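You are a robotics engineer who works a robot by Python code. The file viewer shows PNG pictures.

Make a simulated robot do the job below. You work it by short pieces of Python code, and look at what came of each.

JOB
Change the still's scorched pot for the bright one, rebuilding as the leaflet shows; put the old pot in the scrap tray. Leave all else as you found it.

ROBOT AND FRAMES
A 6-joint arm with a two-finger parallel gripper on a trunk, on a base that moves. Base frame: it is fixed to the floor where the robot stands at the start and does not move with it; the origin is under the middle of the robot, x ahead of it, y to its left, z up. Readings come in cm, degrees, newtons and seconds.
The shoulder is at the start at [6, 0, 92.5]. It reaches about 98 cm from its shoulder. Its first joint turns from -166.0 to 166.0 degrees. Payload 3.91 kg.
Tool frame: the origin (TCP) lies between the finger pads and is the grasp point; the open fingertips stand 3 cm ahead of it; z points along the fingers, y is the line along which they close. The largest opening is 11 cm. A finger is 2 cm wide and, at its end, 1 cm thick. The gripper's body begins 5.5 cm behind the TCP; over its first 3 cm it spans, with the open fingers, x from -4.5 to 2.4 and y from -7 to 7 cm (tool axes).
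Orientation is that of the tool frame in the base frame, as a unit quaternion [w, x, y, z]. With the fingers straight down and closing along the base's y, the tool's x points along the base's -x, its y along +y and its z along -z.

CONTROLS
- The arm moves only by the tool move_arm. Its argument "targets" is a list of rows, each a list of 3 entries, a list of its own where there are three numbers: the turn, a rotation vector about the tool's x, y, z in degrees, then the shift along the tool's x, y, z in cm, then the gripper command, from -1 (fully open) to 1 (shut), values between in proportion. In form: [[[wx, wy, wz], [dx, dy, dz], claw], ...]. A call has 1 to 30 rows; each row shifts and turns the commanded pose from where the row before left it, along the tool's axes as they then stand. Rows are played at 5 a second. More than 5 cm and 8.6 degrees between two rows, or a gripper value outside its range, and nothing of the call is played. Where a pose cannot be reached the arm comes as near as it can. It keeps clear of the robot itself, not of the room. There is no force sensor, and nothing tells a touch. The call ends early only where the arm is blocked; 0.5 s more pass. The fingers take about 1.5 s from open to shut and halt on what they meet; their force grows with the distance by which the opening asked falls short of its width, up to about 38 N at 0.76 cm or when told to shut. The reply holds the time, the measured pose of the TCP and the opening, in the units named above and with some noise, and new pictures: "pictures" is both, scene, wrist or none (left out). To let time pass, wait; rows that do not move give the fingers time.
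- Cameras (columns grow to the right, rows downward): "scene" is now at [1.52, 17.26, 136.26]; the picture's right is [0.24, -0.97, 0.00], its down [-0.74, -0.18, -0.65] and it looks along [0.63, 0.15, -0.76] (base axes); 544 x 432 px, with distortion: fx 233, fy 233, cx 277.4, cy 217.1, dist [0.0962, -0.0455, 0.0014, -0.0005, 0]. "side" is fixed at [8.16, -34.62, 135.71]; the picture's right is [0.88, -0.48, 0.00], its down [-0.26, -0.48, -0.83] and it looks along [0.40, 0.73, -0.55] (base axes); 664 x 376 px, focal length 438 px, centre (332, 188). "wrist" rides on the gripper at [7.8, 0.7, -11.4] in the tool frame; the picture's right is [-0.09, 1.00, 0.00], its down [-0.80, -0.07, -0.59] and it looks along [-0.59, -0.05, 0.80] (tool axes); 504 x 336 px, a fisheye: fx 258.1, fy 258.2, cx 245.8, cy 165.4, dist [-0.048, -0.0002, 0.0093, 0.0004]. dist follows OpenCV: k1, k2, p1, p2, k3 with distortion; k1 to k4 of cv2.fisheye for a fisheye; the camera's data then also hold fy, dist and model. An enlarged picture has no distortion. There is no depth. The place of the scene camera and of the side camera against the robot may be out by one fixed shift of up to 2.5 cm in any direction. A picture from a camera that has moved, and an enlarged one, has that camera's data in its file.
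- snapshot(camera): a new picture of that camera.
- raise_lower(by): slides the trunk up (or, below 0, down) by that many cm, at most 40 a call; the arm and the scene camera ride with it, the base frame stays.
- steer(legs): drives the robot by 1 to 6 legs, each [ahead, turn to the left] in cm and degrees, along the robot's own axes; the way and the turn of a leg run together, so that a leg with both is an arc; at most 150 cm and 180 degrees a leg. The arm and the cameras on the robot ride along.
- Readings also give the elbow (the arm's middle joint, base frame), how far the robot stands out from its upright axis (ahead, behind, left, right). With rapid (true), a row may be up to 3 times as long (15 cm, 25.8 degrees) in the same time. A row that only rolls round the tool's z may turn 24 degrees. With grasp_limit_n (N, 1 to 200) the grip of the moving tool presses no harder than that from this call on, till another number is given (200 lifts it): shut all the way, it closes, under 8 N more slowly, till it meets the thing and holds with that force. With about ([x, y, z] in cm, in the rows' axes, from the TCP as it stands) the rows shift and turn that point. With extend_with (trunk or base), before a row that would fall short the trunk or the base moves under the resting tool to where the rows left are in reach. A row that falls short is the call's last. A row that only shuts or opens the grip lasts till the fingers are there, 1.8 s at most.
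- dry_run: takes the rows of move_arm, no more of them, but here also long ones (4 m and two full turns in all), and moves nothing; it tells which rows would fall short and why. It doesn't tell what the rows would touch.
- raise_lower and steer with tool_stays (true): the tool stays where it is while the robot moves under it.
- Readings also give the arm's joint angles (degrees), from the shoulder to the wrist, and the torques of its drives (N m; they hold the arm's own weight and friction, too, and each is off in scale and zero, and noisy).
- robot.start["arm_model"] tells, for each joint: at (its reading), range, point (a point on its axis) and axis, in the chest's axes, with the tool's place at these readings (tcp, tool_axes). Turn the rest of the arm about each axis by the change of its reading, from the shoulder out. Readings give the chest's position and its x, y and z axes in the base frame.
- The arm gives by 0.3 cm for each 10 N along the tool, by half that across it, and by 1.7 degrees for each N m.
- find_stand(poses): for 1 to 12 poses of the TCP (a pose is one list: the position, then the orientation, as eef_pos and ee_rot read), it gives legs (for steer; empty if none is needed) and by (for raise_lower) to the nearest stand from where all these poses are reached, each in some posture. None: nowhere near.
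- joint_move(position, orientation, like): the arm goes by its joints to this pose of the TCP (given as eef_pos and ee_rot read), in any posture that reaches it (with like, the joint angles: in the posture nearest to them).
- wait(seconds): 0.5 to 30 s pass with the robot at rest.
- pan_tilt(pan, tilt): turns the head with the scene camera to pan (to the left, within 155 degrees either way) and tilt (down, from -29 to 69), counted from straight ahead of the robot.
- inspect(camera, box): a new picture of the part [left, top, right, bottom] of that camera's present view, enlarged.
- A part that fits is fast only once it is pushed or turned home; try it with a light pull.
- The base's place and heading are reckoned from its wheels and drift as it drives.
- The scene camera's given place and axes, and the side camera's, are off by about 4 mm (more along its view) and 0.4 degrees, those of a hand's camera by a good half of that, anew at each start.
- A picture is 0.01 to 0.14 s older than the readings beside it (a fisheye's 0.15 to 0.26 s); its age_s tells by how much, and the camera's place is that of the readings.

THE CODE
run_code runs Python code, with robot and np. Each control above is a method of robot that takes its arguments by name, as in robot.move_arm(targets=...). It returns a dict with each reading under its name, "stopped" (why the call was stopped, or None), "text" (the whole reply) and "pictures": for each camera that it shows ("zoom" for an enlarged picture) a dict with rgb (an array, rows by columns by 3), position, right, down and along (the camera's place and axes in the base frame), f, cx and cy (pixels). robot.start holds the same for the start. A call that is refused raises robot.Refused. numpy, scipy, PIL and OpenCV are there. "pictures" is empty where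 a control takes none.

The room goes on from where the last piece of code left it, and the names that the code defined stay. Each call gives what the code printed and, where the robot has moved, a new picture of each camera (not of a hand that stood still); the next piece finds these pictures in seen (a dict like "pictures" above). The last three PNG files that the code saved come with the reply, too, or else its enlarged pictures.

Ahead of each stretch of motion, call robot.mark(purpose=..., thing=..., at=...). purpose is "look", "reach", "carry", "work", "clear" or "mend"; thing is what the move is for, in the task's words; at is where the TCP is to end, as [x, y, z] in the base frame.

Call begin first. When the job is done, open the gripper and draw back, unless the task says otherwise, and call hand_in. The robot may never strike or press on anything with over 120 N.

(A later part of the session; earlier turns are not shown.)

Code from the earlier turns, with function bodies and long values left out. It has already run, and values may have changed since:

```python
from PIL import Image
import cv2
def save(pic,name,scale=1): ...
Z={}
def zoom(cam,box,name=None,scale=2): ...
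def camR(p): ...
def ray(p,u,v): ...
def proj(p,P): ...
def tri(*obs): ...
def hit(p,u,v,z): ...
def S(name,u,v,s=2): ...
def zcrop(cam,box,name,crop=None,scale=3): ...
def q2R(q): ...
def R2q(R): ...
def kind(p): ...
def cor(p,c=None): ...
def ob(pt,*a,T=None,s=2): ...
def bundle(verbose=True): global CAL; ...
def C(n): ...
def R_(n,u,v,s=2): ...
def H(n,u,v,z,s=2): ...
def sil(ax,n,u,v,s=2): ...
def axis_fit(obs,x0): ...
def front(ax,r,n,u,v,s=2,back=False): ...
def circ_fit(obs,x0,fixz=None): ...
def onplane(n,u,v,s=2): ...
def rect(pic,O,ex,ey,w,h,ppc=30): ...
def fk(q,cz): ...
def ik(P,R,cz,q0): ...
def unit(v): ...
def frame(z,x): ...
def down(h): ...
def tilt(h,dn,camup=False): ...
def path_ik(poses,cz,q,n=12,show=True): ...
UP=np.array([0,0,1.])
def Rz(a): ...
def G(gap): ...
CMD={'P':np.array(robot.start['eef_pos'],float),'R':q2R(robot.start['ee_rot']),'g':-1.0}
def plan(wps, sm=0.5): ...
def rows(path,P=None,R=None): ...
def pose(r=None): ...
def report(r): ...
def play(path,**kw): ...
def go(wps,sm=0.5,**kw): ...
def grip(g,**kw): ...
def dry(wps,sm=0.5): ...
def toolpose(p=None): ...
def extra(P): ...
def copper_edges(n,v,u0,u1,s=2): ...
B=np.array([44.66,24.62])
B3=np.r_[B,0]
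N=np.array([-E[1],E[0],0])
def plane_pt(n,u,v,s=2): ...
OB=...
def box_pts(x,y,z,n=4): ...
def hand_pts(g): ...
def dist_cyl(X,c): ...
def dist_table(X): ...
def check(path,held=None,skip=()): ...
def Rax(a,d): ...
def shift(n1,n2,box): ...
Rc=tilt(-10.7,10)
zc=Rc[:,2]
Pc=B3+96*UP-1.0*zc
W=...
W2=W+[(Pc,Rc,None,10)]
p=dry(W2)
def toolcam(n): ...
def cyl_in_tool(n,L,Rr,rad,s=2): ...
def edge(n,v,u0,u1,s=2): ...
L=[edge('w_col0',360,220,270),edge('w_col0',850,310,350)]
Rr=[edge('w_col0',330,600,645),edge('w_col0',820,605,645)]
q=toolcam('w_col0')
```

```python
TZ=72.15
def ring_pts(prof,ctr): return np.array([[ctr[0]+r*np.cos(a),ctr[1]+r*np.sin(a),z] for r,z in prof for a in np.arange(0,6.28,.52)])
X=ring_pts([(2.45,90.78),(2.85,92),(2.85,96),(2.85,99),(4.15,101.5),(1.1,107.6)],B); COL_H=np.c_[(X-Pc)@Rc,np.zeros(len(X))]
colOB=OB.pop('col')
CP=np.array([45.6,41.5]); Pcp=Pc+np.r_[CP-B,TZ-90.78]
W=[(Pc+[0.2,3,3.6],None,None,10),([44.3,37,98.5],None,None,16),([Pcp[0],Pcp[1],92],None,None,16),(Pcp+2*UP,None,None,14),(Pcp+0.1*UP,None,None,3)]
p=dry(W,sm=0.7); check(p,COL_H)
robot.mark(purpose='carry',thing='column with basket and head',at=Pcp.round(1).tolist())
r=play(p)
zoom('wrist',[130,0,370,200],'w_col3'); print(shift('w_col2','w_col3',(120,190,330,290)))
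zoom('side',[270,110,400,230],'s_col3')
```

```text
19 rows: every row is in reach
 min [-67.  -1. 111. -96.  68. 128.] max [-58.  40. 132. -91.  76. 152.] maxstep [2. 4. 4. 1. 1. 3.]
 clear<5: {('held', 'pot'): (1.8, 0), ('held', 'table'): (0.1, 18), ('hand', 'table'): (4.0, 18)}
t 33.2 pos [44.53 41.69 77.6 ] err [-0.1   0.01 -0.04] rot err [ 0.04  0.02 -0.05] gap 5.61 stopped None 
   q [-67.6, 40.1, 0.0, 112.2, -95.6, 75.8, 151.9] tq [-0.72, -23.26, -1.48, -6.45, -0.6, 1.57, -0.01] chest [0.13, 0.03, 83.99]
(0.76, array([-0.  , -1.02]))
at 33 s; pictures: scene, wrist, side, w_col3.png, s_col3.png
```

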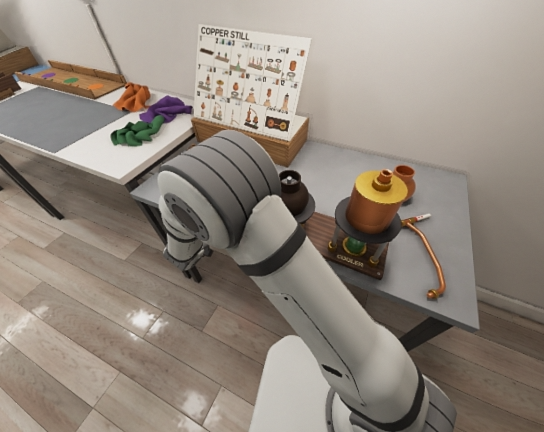

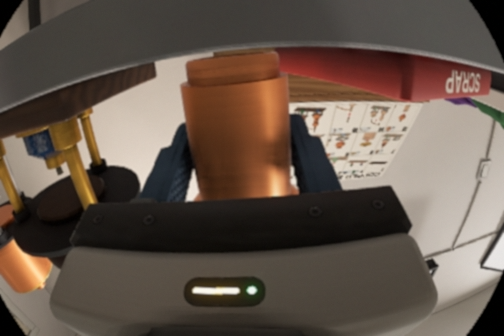

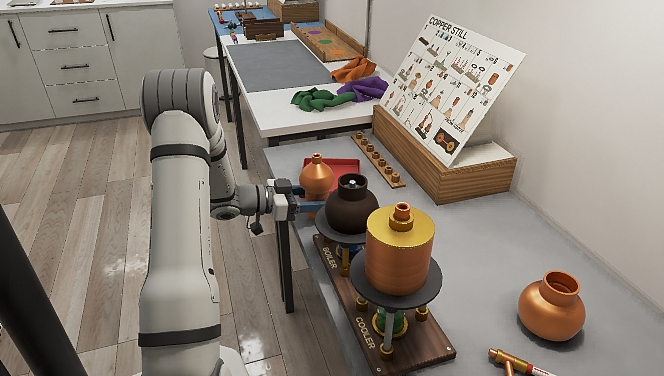

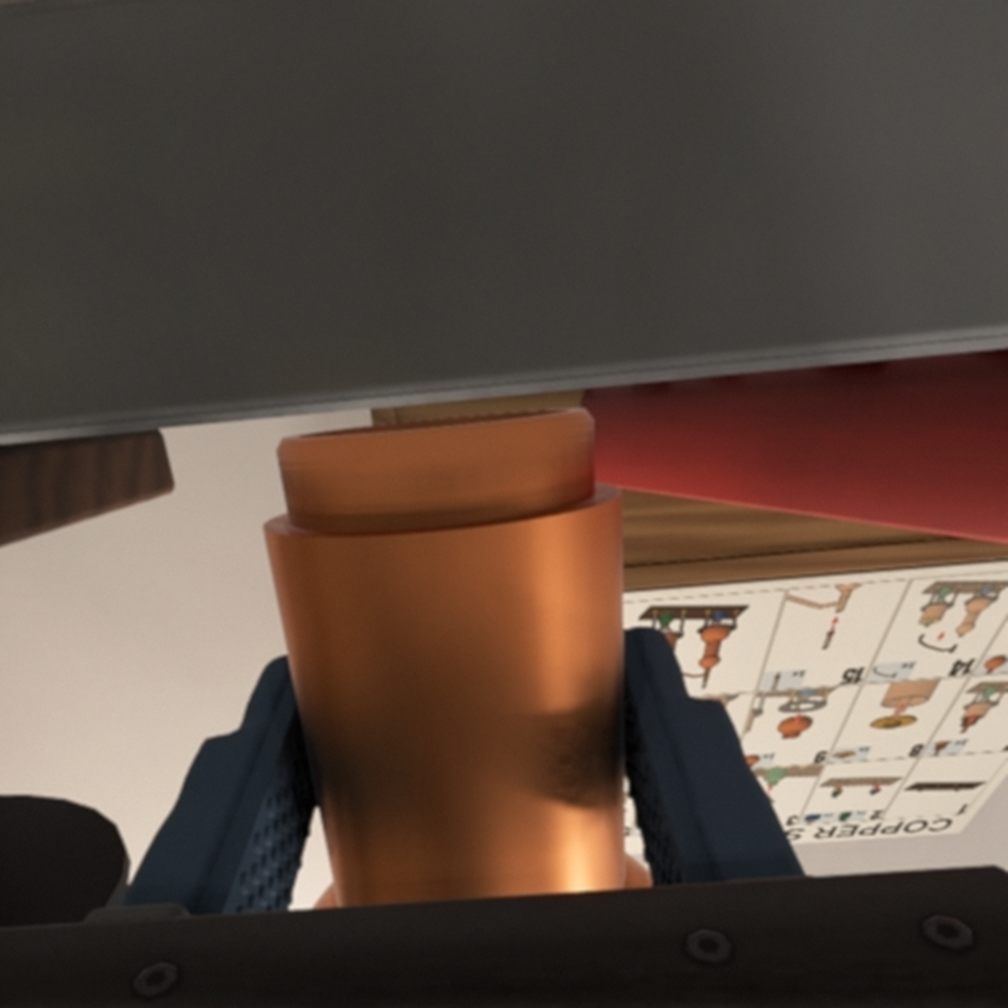

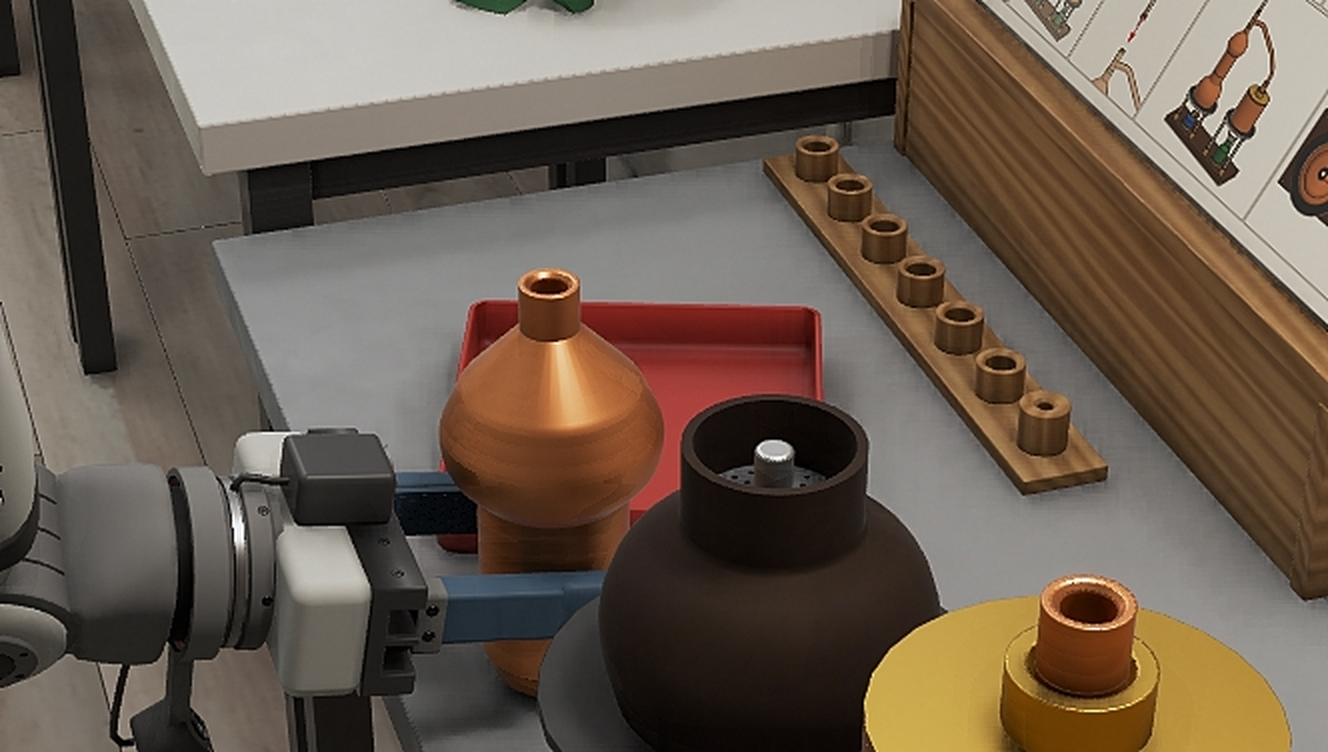

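```python
print(C('w_col3')['position'])
for u,v in [(100,426),(430,393),(900,340)]:
    o,d=R_('w_col3',u,v); t=((np.array([46.7,80.2])-o[:2])@N[:2])/(d[:2]@N[:2]); print('table edge',(o+t*d).round(2))
print('spigot bottom',front(CP+0.18*N[:2],2.3,'w_col3',435,425),front(CP+0.18*N[:2],2.3,'w_col3',435,418,back=True))
zoom('wrist',[180,20,290,90],'w_gap')
```

```text
[32.41935887 45.00843011 71.94312452]
table edge [39.16 40.27 71.94]
table edge [39.69 43.06 71.92]
table edge [40.4  46.81 71.87]
spigot bottom 72.29 72.31
at 33 s; pictures: w_gap.png
```

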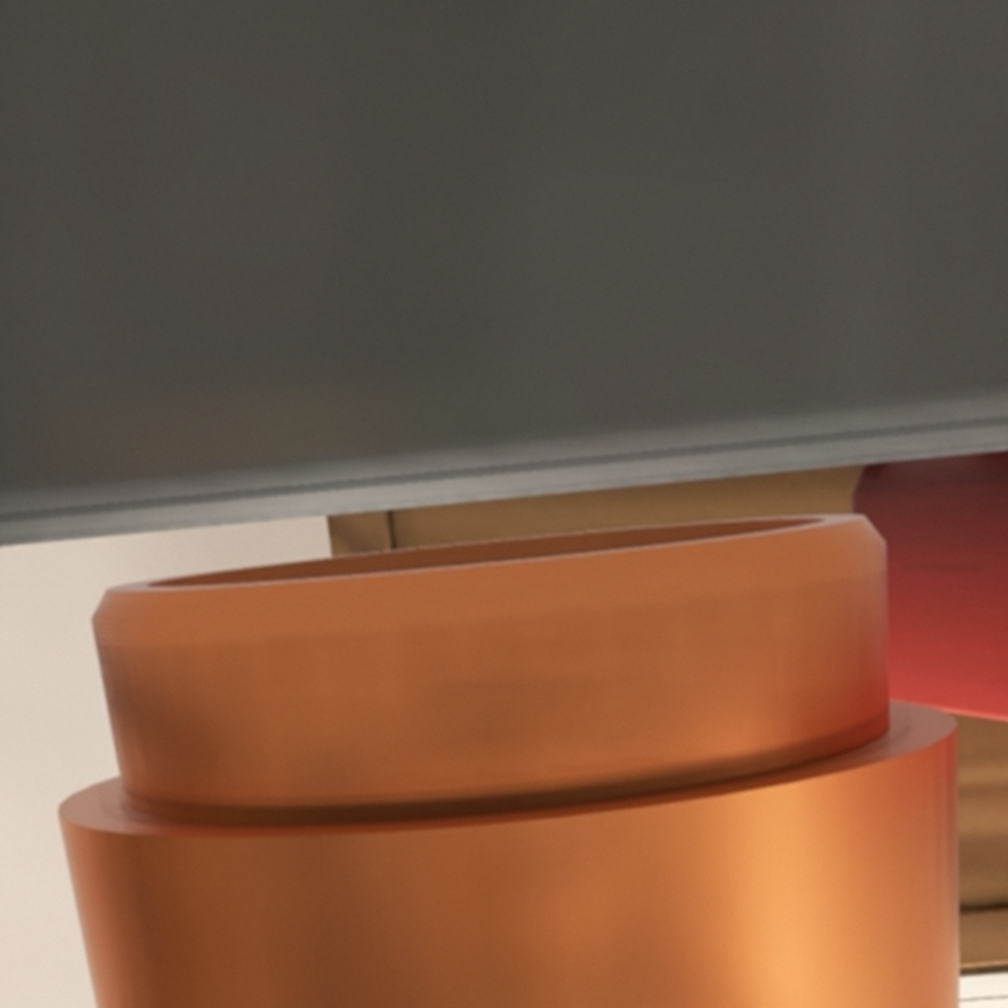

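```python
Pcp=CMD['P']-0.42*UP
r=go([(Pcp,None,None,1.5)],sm=0.3)
zoom('wrist',[180,20,290,90],'w_gap2')
```

```text
t 34.1 pos [44.58 41.82 77.42] err [-0.05  0.14  0.2 ] rot err [ 0.02 -0.14 -0.05] gap 5.61 stopped None 
   q [-67.6, 40.5, 0.0, 112.1, -95.8, 75.9, 152.3] tq [0.75, -20.25, -1.53, -3.6, 0.17, 0.69, 0.01] chest [0.1, 0.02, 84.0]
at 34 s; pictures: scene, wrist, side, w_gap2.png
```

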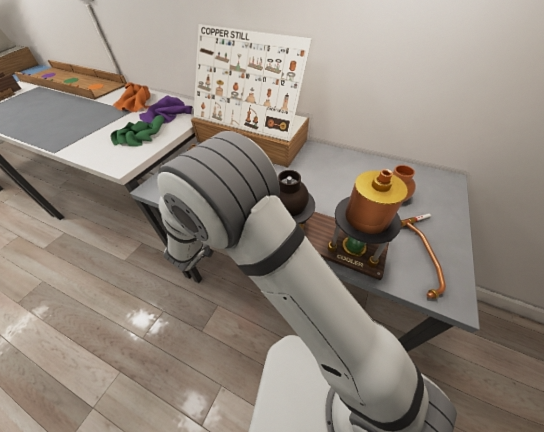

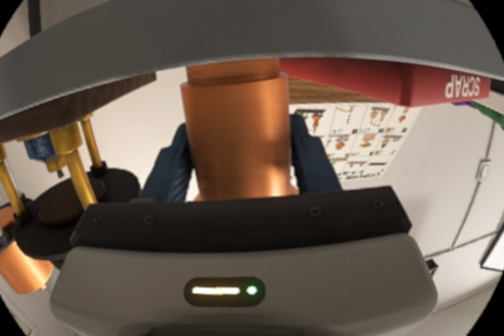

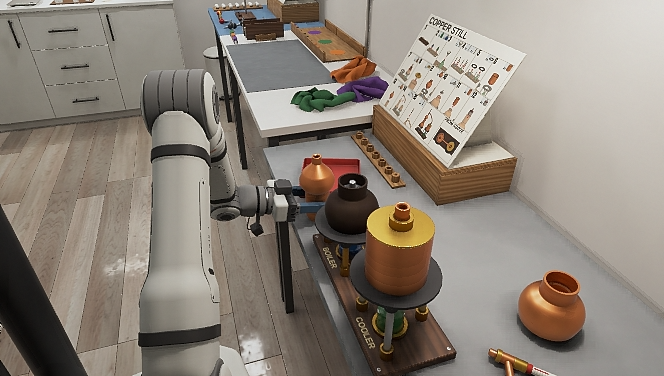

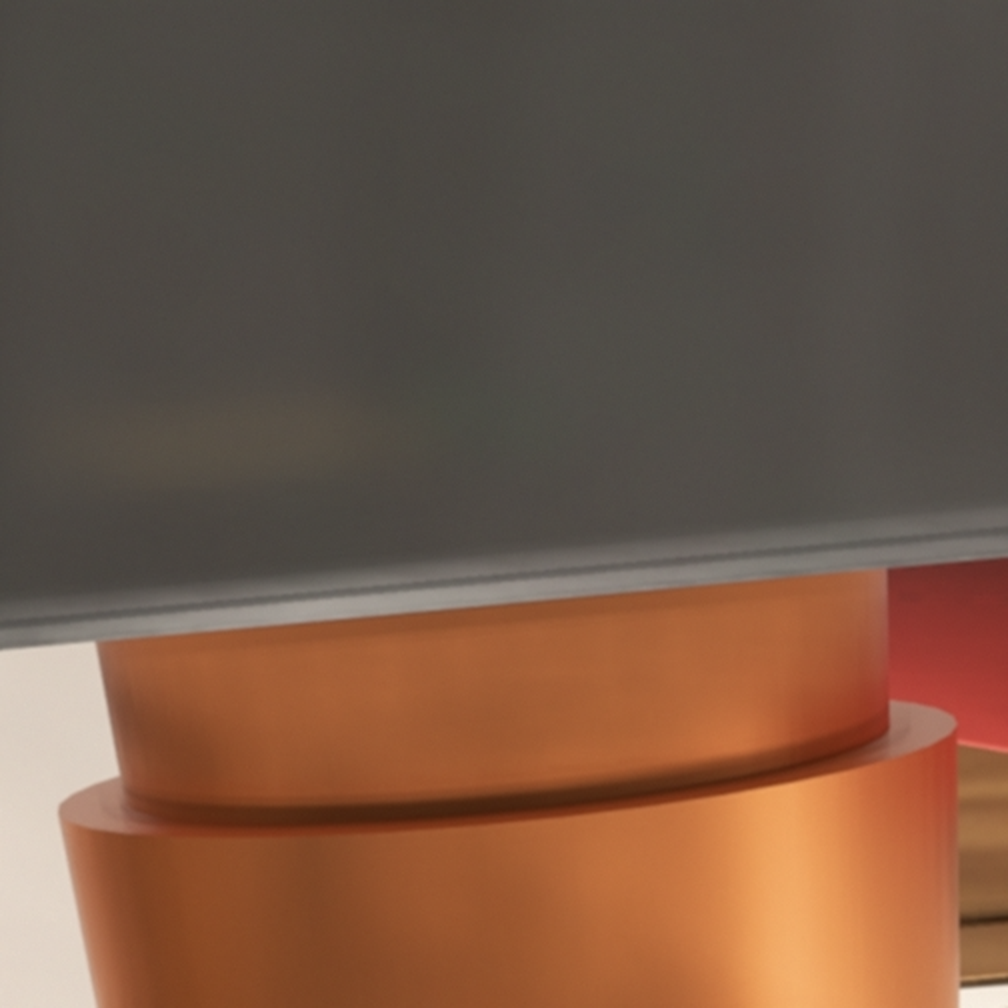

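```python
robot.mark(purpose='clear',thing='column with basket and head',at=(Pcp-7*zc).round(1).tolist())
r=go([(Pcp,None,G(6.2),5),(Pcp,None,G(8),5)],sm=0.3)
zoom('wrist',[130,0,370,200],'w_col4'); zoom('side',[320,160,385,215],'s_rim0')
dz=TZ-90.78-0.25
OB['col']=[(CP,r_,z0+dz,z1+dz) for c,r_,z0,z1 in colOB]
Rpot=down(20); Ppot=B3+92.7*UP
W=[(Pcp-7*zc+UP,None,None,14),([35,39,88],tilt(-5,30),None,20),([39,31,99],tilt(8,65),None,20),(B3+100*UP,Rpot,None,16),(Ppot+2*UP,None,None,10),(Ppot,None,None,6)]
p=dry(W); check(p)
```

```text
t 35.9 pos [44.67 41.75 77.33] err [0.04 0.07 0.11] rot err [-0.04  0.02  0.03] gap 8.01 stopped None 
   q [-67.5, 40.6, 0.0, 112.2, -95.9, 75.9, 152.4] tq [-0.87, -21.74, -1.45, -5.5, -0.28, 1.08, -0.04] chest [0.11, 0.02, 84.0]
21 rows: every row is in reach
 min [-75.  -2.  95. -96.  51.  12.] max [-32.  41. 121.  -0.  78. 152.] maxstep [ 6.  8.  4. 13.  7. 17.]
 clear<5: {('hand', 'stand'): (3.8, 0), ('hand', 'col'): (1.0, 2), ('hand', 'table'): (3.8, 0), ('hand', 'pot'): (0.3, 20)}
at 36 s; pictures: scene, wrist, side, w_col4.png, s_rim0.png
```

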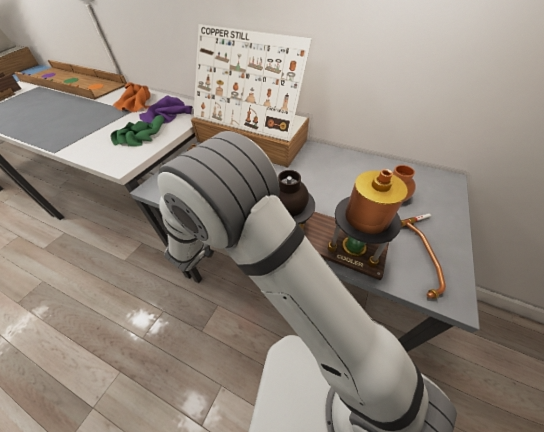

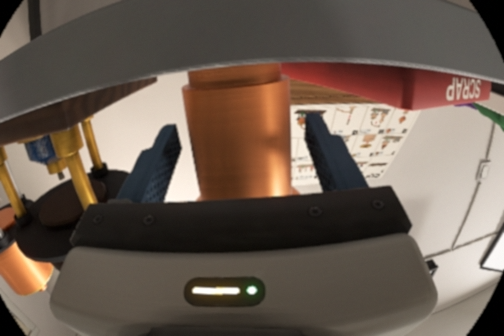

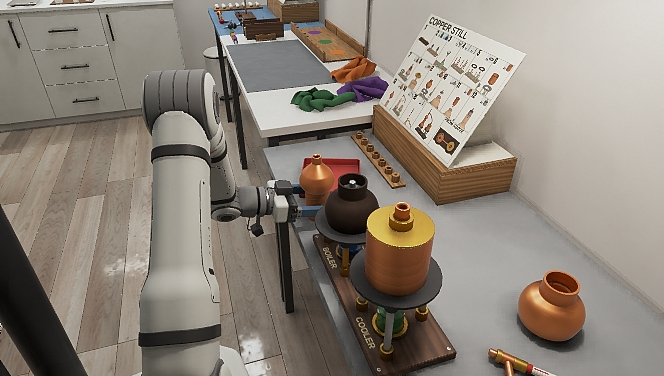

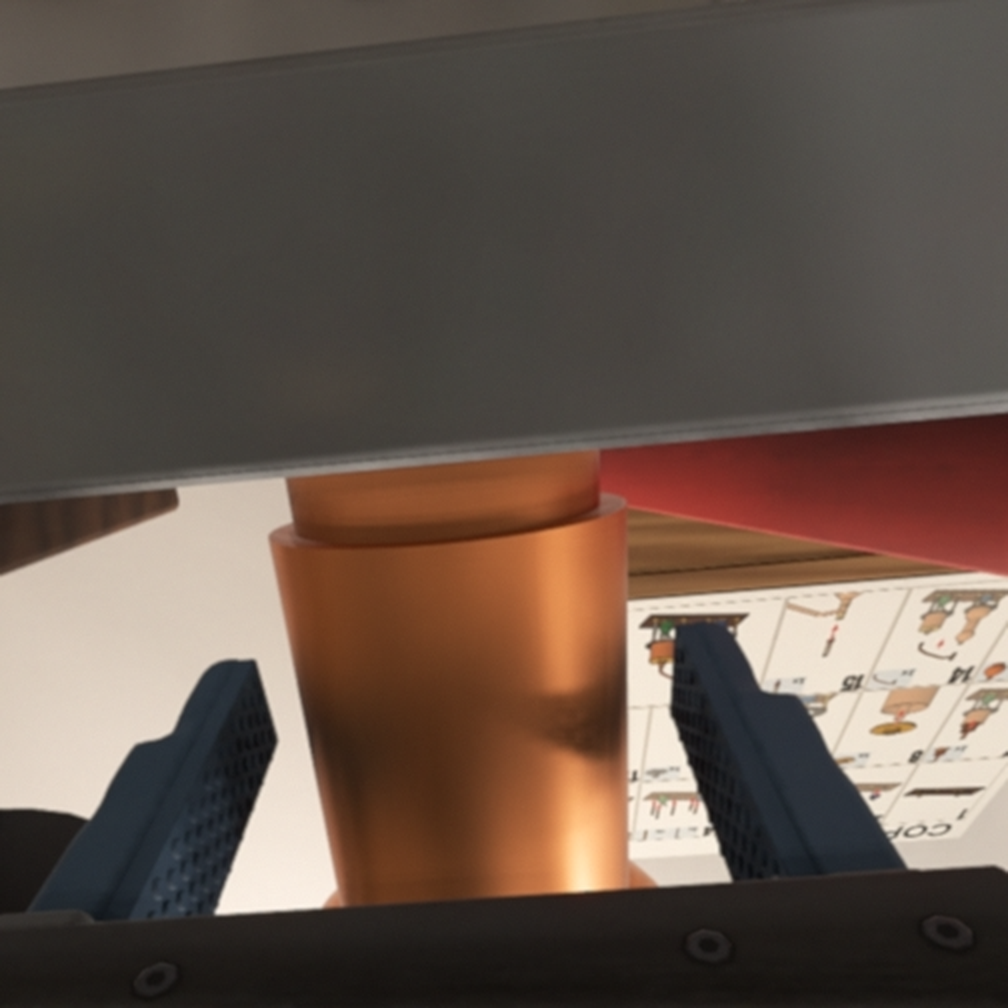

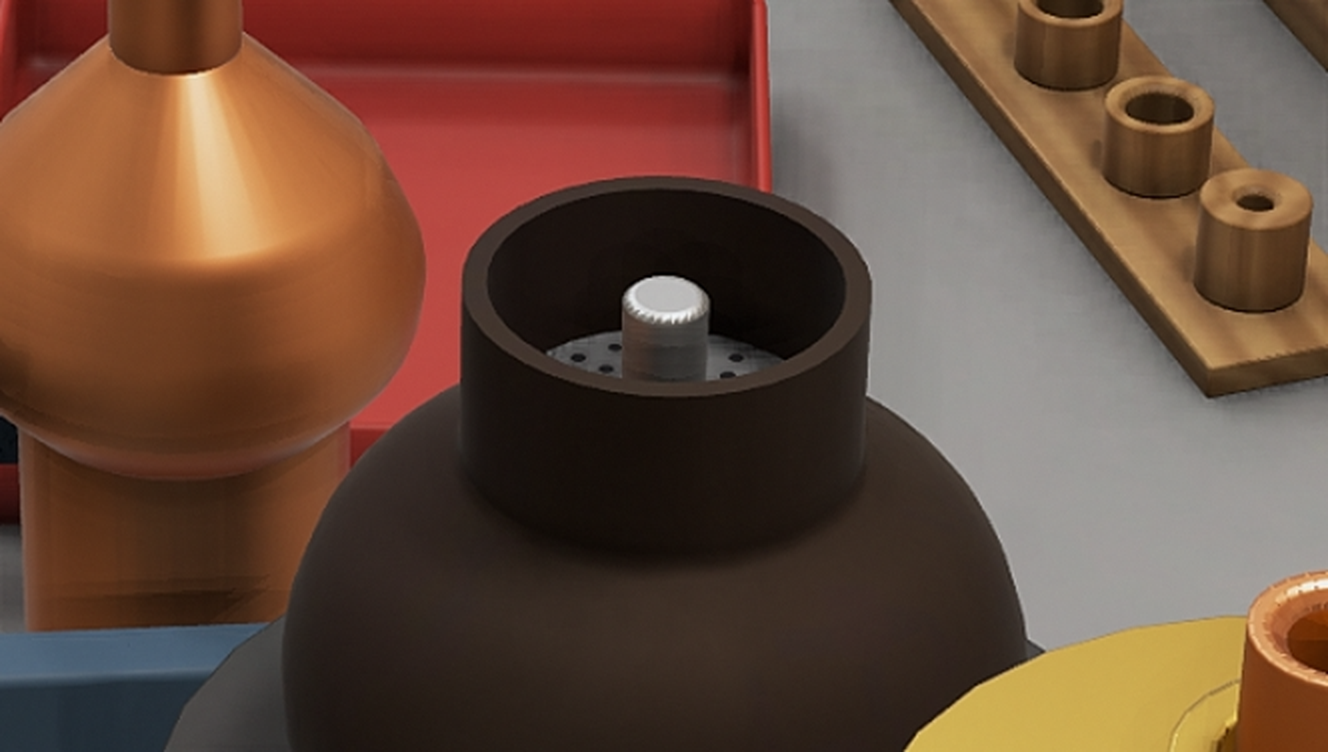

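```python
Ppot=B3+92.9*UP
W=[(Pcp-7*zc+UP,None,None,14),([35,39,88],tilt(-5,30),None,20),([39,31,99],tilt(8,65),None,20),(B3+100*UP,Rpot,None,16),(Ppot+2*UP,None,None,10),(Ppot,None,None,6)]
p=plan(W)
robot.mark(purpose='reach',thing='scorched pot',at=Ppot.round(1).tolist())
r=play(p)
zoom('wrist',[130,20,370,210],'w_pot0'); zoom('side',[300,130,410,250],'s_pot0')
```

```text
t 40.4 pos [44.59 24.73 92.95] err [-0.07  0.11  0.05] rot err [ 0.11  0.02 -0.3 ] gap 8.01 stopped None 
   q [-32.5, 8.8, 0.0, 102.0, 0.1, 69.3, 12.8] tq [-1.15, -14.09, -1.41, -8.97, 0.2, 0.08, 0.0] chest [0.12, 0.02, 84.0]
at 40 s; pictures: scene, wrist, side, w_pot0.png, s_pot0.png
```

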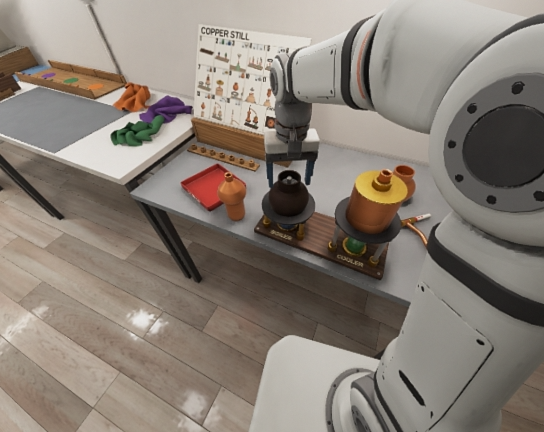

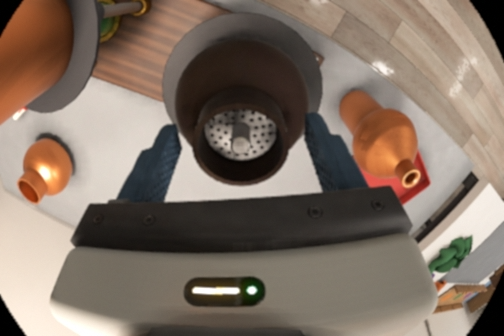

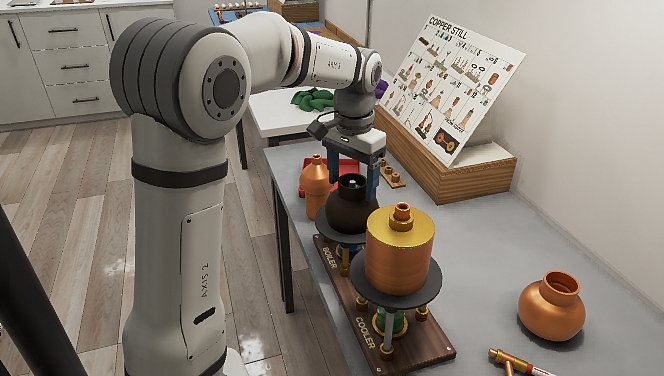

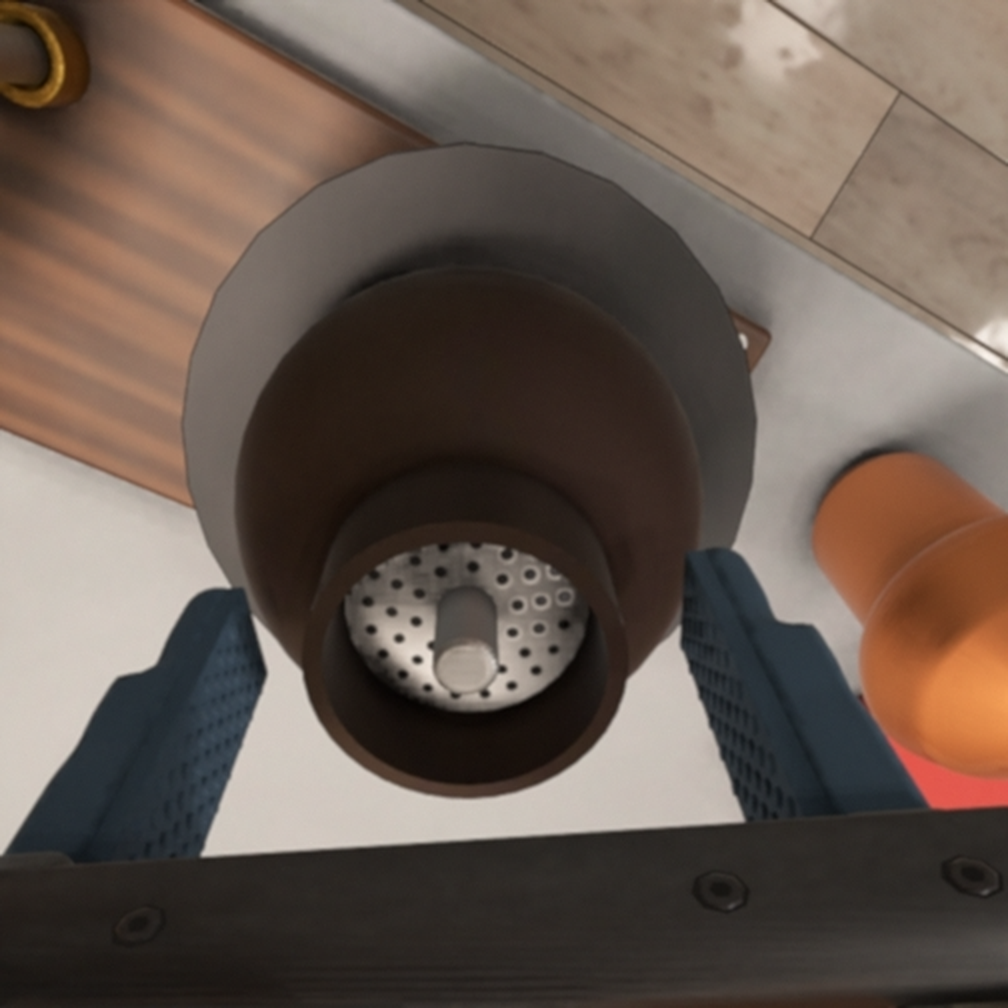

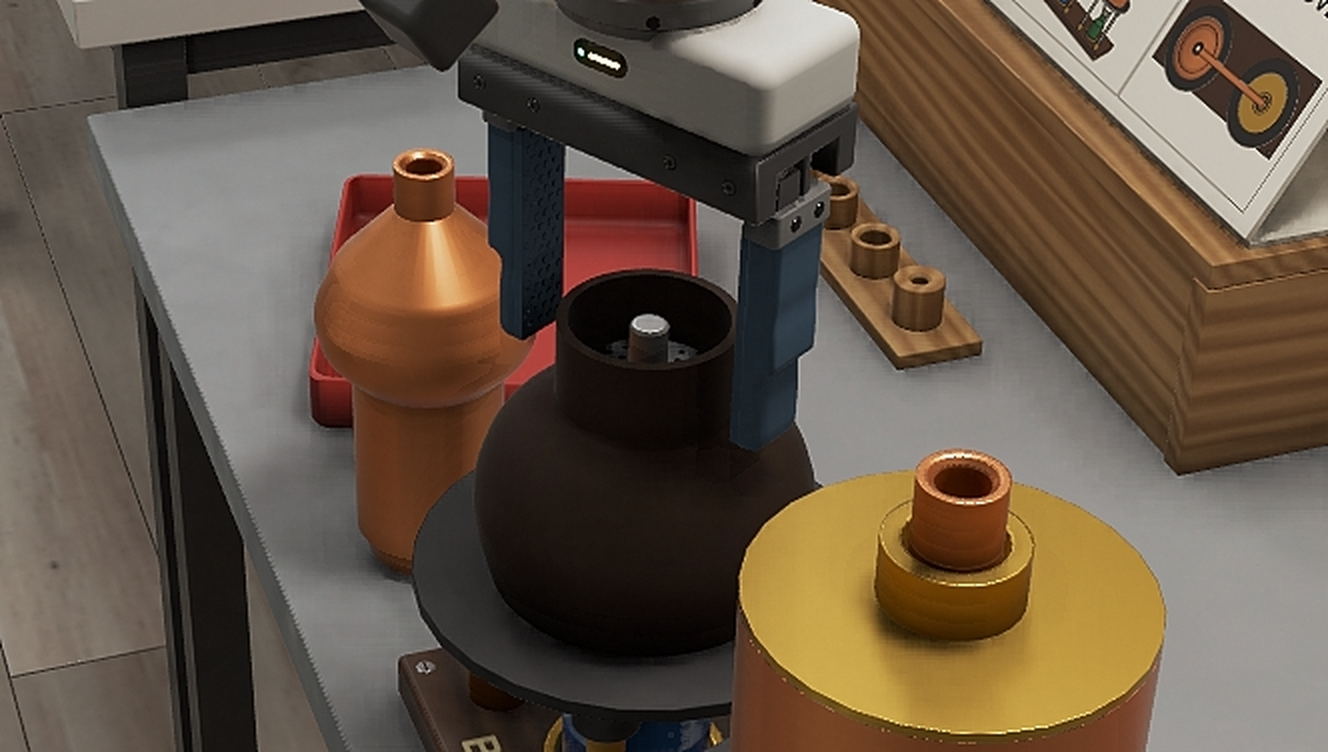

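```python
from scipy.optimize import minimize
from scipy.ndimage import gaussian_filter, map_coordinates
def gradimg(n,sig):
    im=Z[n]['rgb'].astype(float); im=np.sqrt(im)
    gx=np.stack([gaussian_filter(im[...,c],sig,order=(0,1)) for c in range(3)],-1); gy=np.stack([gaussian_filter(im[...,c],sig,order=(1,0)) for c in range(3)],-1)
    return gx,gy
def fit_circles(n,cam,x0,rads,axis=(0,0,1),free=(0,1,2),arcs=None,draw=True):
    ax=unit(axis); e1=unit(np.cross(ax,[0,1,0.01])); e2=np.cross(ax,e1); a=np.radians(np.arange(0,360,4) if arcs is None else arcs)
    x=np.array(x0,float); free=list(free)
    def pts(x,r,dz=0): return proj(cam,x+dz*ax+r*(np.outer(np.cos(a),e1)+np.outer(np.sin(a),e2)))-0.5
    rads=[r if isinstance(r,tuple) else (r,0) for r in rads]
    for sig in (2.5,1.0):
        gx,gy=gradimg(n,sig)
        def cost(y):
            xx=x.copy(); xx[free]=y; s=0
            for r,dz in rads:
                m=pts(xx,r,dz); t=np.gradient(m,axis=0); t/=np.linalg.norm(t,axis=1)[:,None]
                g=np.stack([map_coordinates(gx[...,c],m.T[::-1],order=1)*t[:,1]-map_coordinates(gy[...,c],m.T[::-1],order=1)*t[:,0] for c in range(3)],1)
                s+=np.sqrt(np.linalg.norm(g,axis=1)).mean()
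            return -s
        s=minimize(cost,x[free],method='Nelder-Mead',options={'initial_simplex':np.r_[[x[free]],x[free]+0.06*np.eye(len(free))],'xatol':1e-3}); x[free]=s.x
    if draw:
        im=cv2.resize(Z[n]['rgb'],None,fx=2,fy=2,interpolation=cv2.INTER_CUBIC)
        for r,dz in rads:
            for u,v in (pts(x,r,dz)+0.5)*2: cv2.circle(im,(int(round(u-.5)),int(round(v-.5))),1,(0,255,0),-1)
        Image.fromarray(im).save(n+'_fit.png')
    return x.round(2)
zoom('wrist',[180,90,305,200],'w_pot1')
print('rim in tool',fit_circles('w_pot1',toolcam('w_pot1'),[0,0,0.95],[2.82,2.47]))
print('rim side',fit_circles('s_rim0',C('s_rim0'),[*B,91.98],[2.82,2.47],free=(0,1)))
```

```text
rim in tool [-0.12 -0.02  1.02]
rim side [44.7  24.65 91.98]
at 40 s; pictures: w_pot1.png, w_pot1_fit.png, s_rim0_fit.png
```

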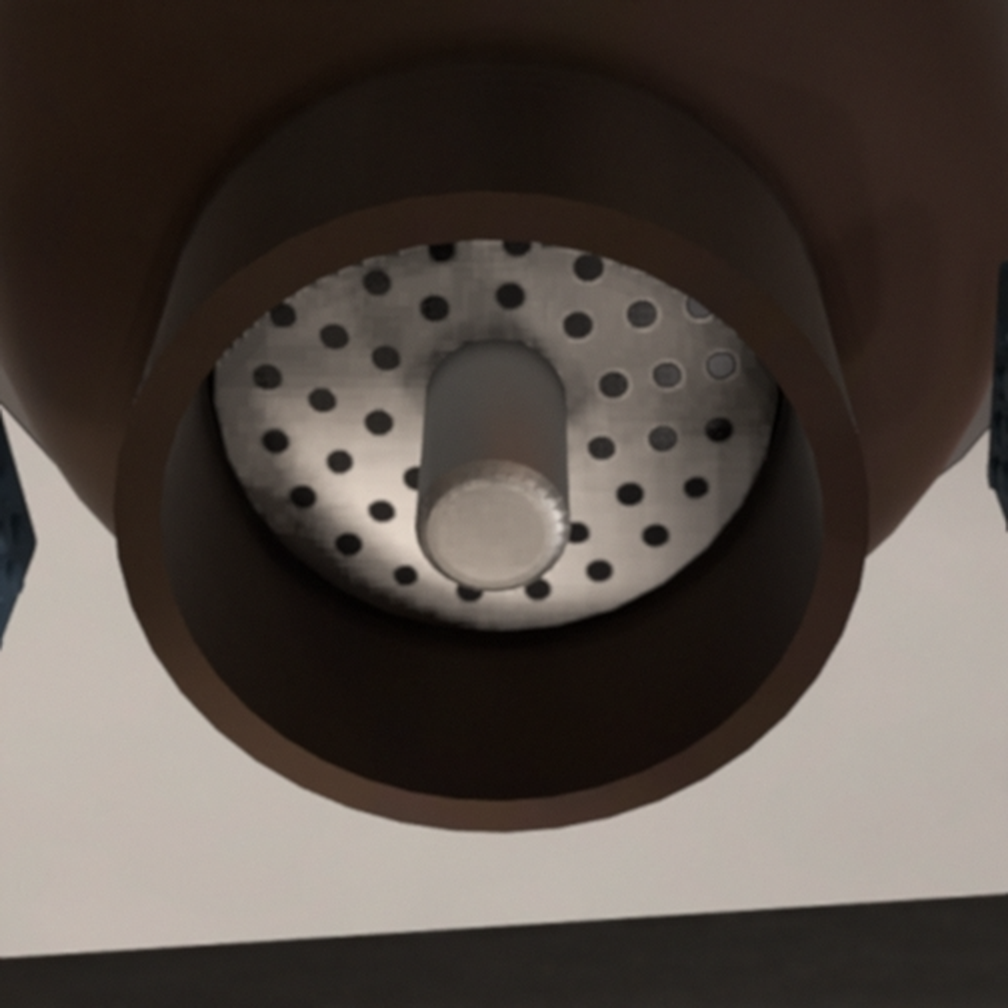

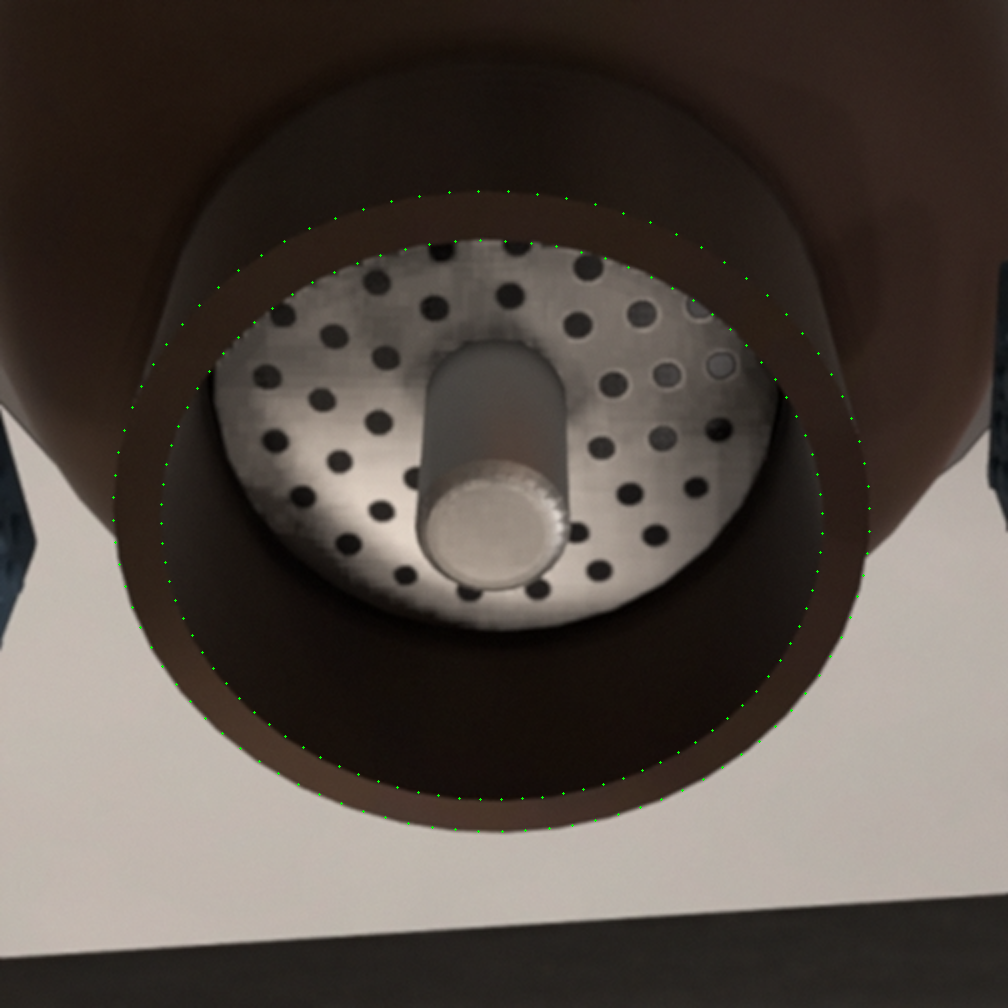

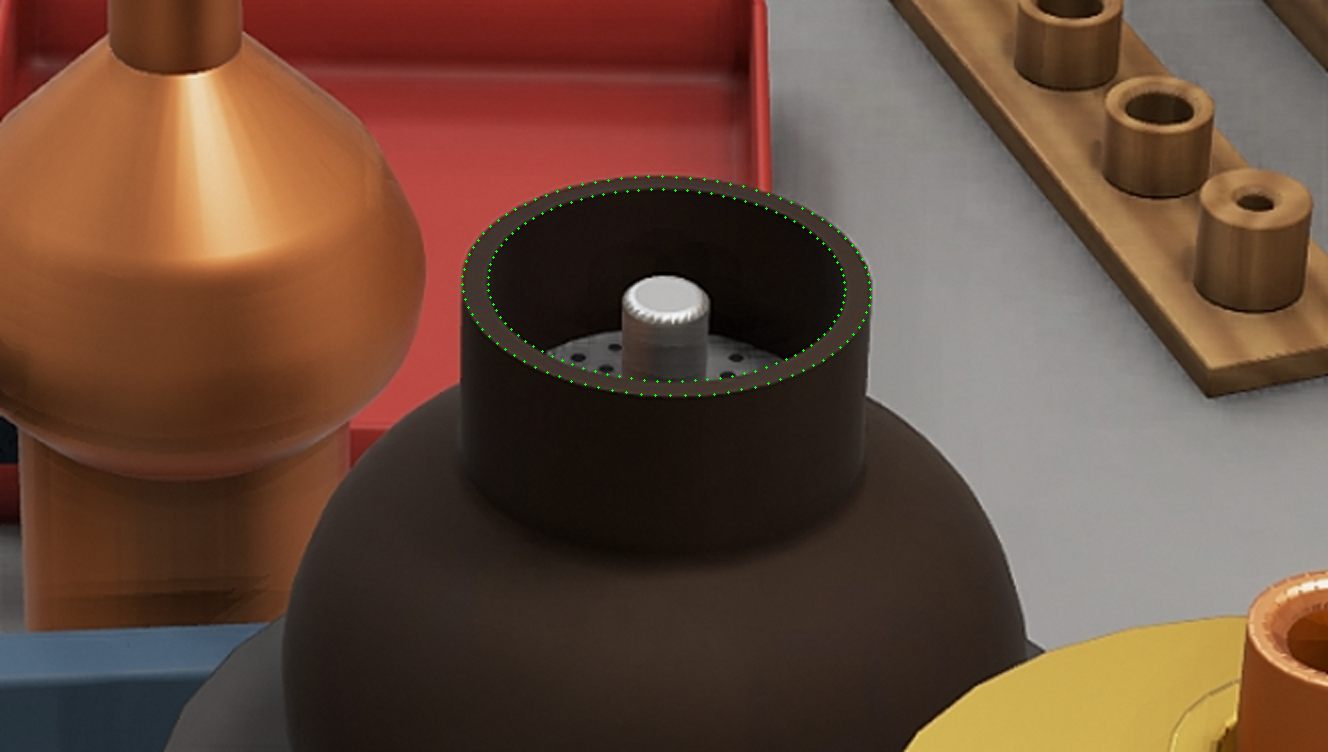

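```python
RIM_REF=np.array([-0.12,-0.02,1.02]); q=toolcam('w_pot1')
def on_axis(q,u,v,xy,s=2):
    o,d=ray(q,u/s,v/s); t=((np.array(xy)-o[:2])@d[:2])/(d[:2]@d[:2]); return (o+t*d).round(2)
print('stem top',on_axis(q,493,531,RIM_REF[:2]),'stem base',on_axis(q,496,400,RIM_REF[:2]))
r=play([(Ppot,Rpot,G(6.6)),(Ppot,Rpot,G(6.0)),(Ppot,Rpot,G(5.5)),(Ppot,Rpot,G(4.6)),(Ppot,Rpot,G(4.5))])
robot.mark(purpose='work',thing='scorched pot',at=(Ppot+3*UP).round(1).tolist())
r=go([(Ppot+3*UP,None,None,3)],sm=0.4)
zoom('wrist',[180,90,305,200],'w_pot2'); print('rim in tool',fit_circles('w_pot2',toolcam('w_pot2'),RIM_REF,[2.82,2.47],draw=False))
zoom('side',[300,130,410,260],'s_pot1'); zoom('scene',[250,140,330,245],'c_pot1')
```

```text
stem top [-0.12 -0.02  1.26] stem base [-0.12 -0.03  3.32]
t 42.4 pos [44.62 24.72 93.  ] err [-0.04  0.1   0.1 ] rot err [0.23 0.04 0.15] gap 5.56 stopped None 
   q [-32.5, 8.8, 0.0, 101.9, 0.1, 69.3, 12.3] tq [-0.89, -13.45, -1.47, -8.78, 0.23, 0.12, -0.03] chest [0.11, 0.01, 84.0]
t 44.2 pos [44.59 24.67 95.9 ] err [-0.07  0.05 -0.  ] rot err [0.09 0.13 0.15] gap 5.56 stopped None 
   q [-32.4, 7.9, 0.0, 98.3, 0.1, 73.8, 12.2] tq [-0.37, -14.59, -1.5, -10.36, 0.28, 0.2, -0.07] chest [0.13, 0.02, 83.99]
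rim in tool [-0.11 -0.01  0.88]
at 44 s; pictures: scene, wrist, side, w_pot2.png, s_pot1.png, c_pot1.png
```

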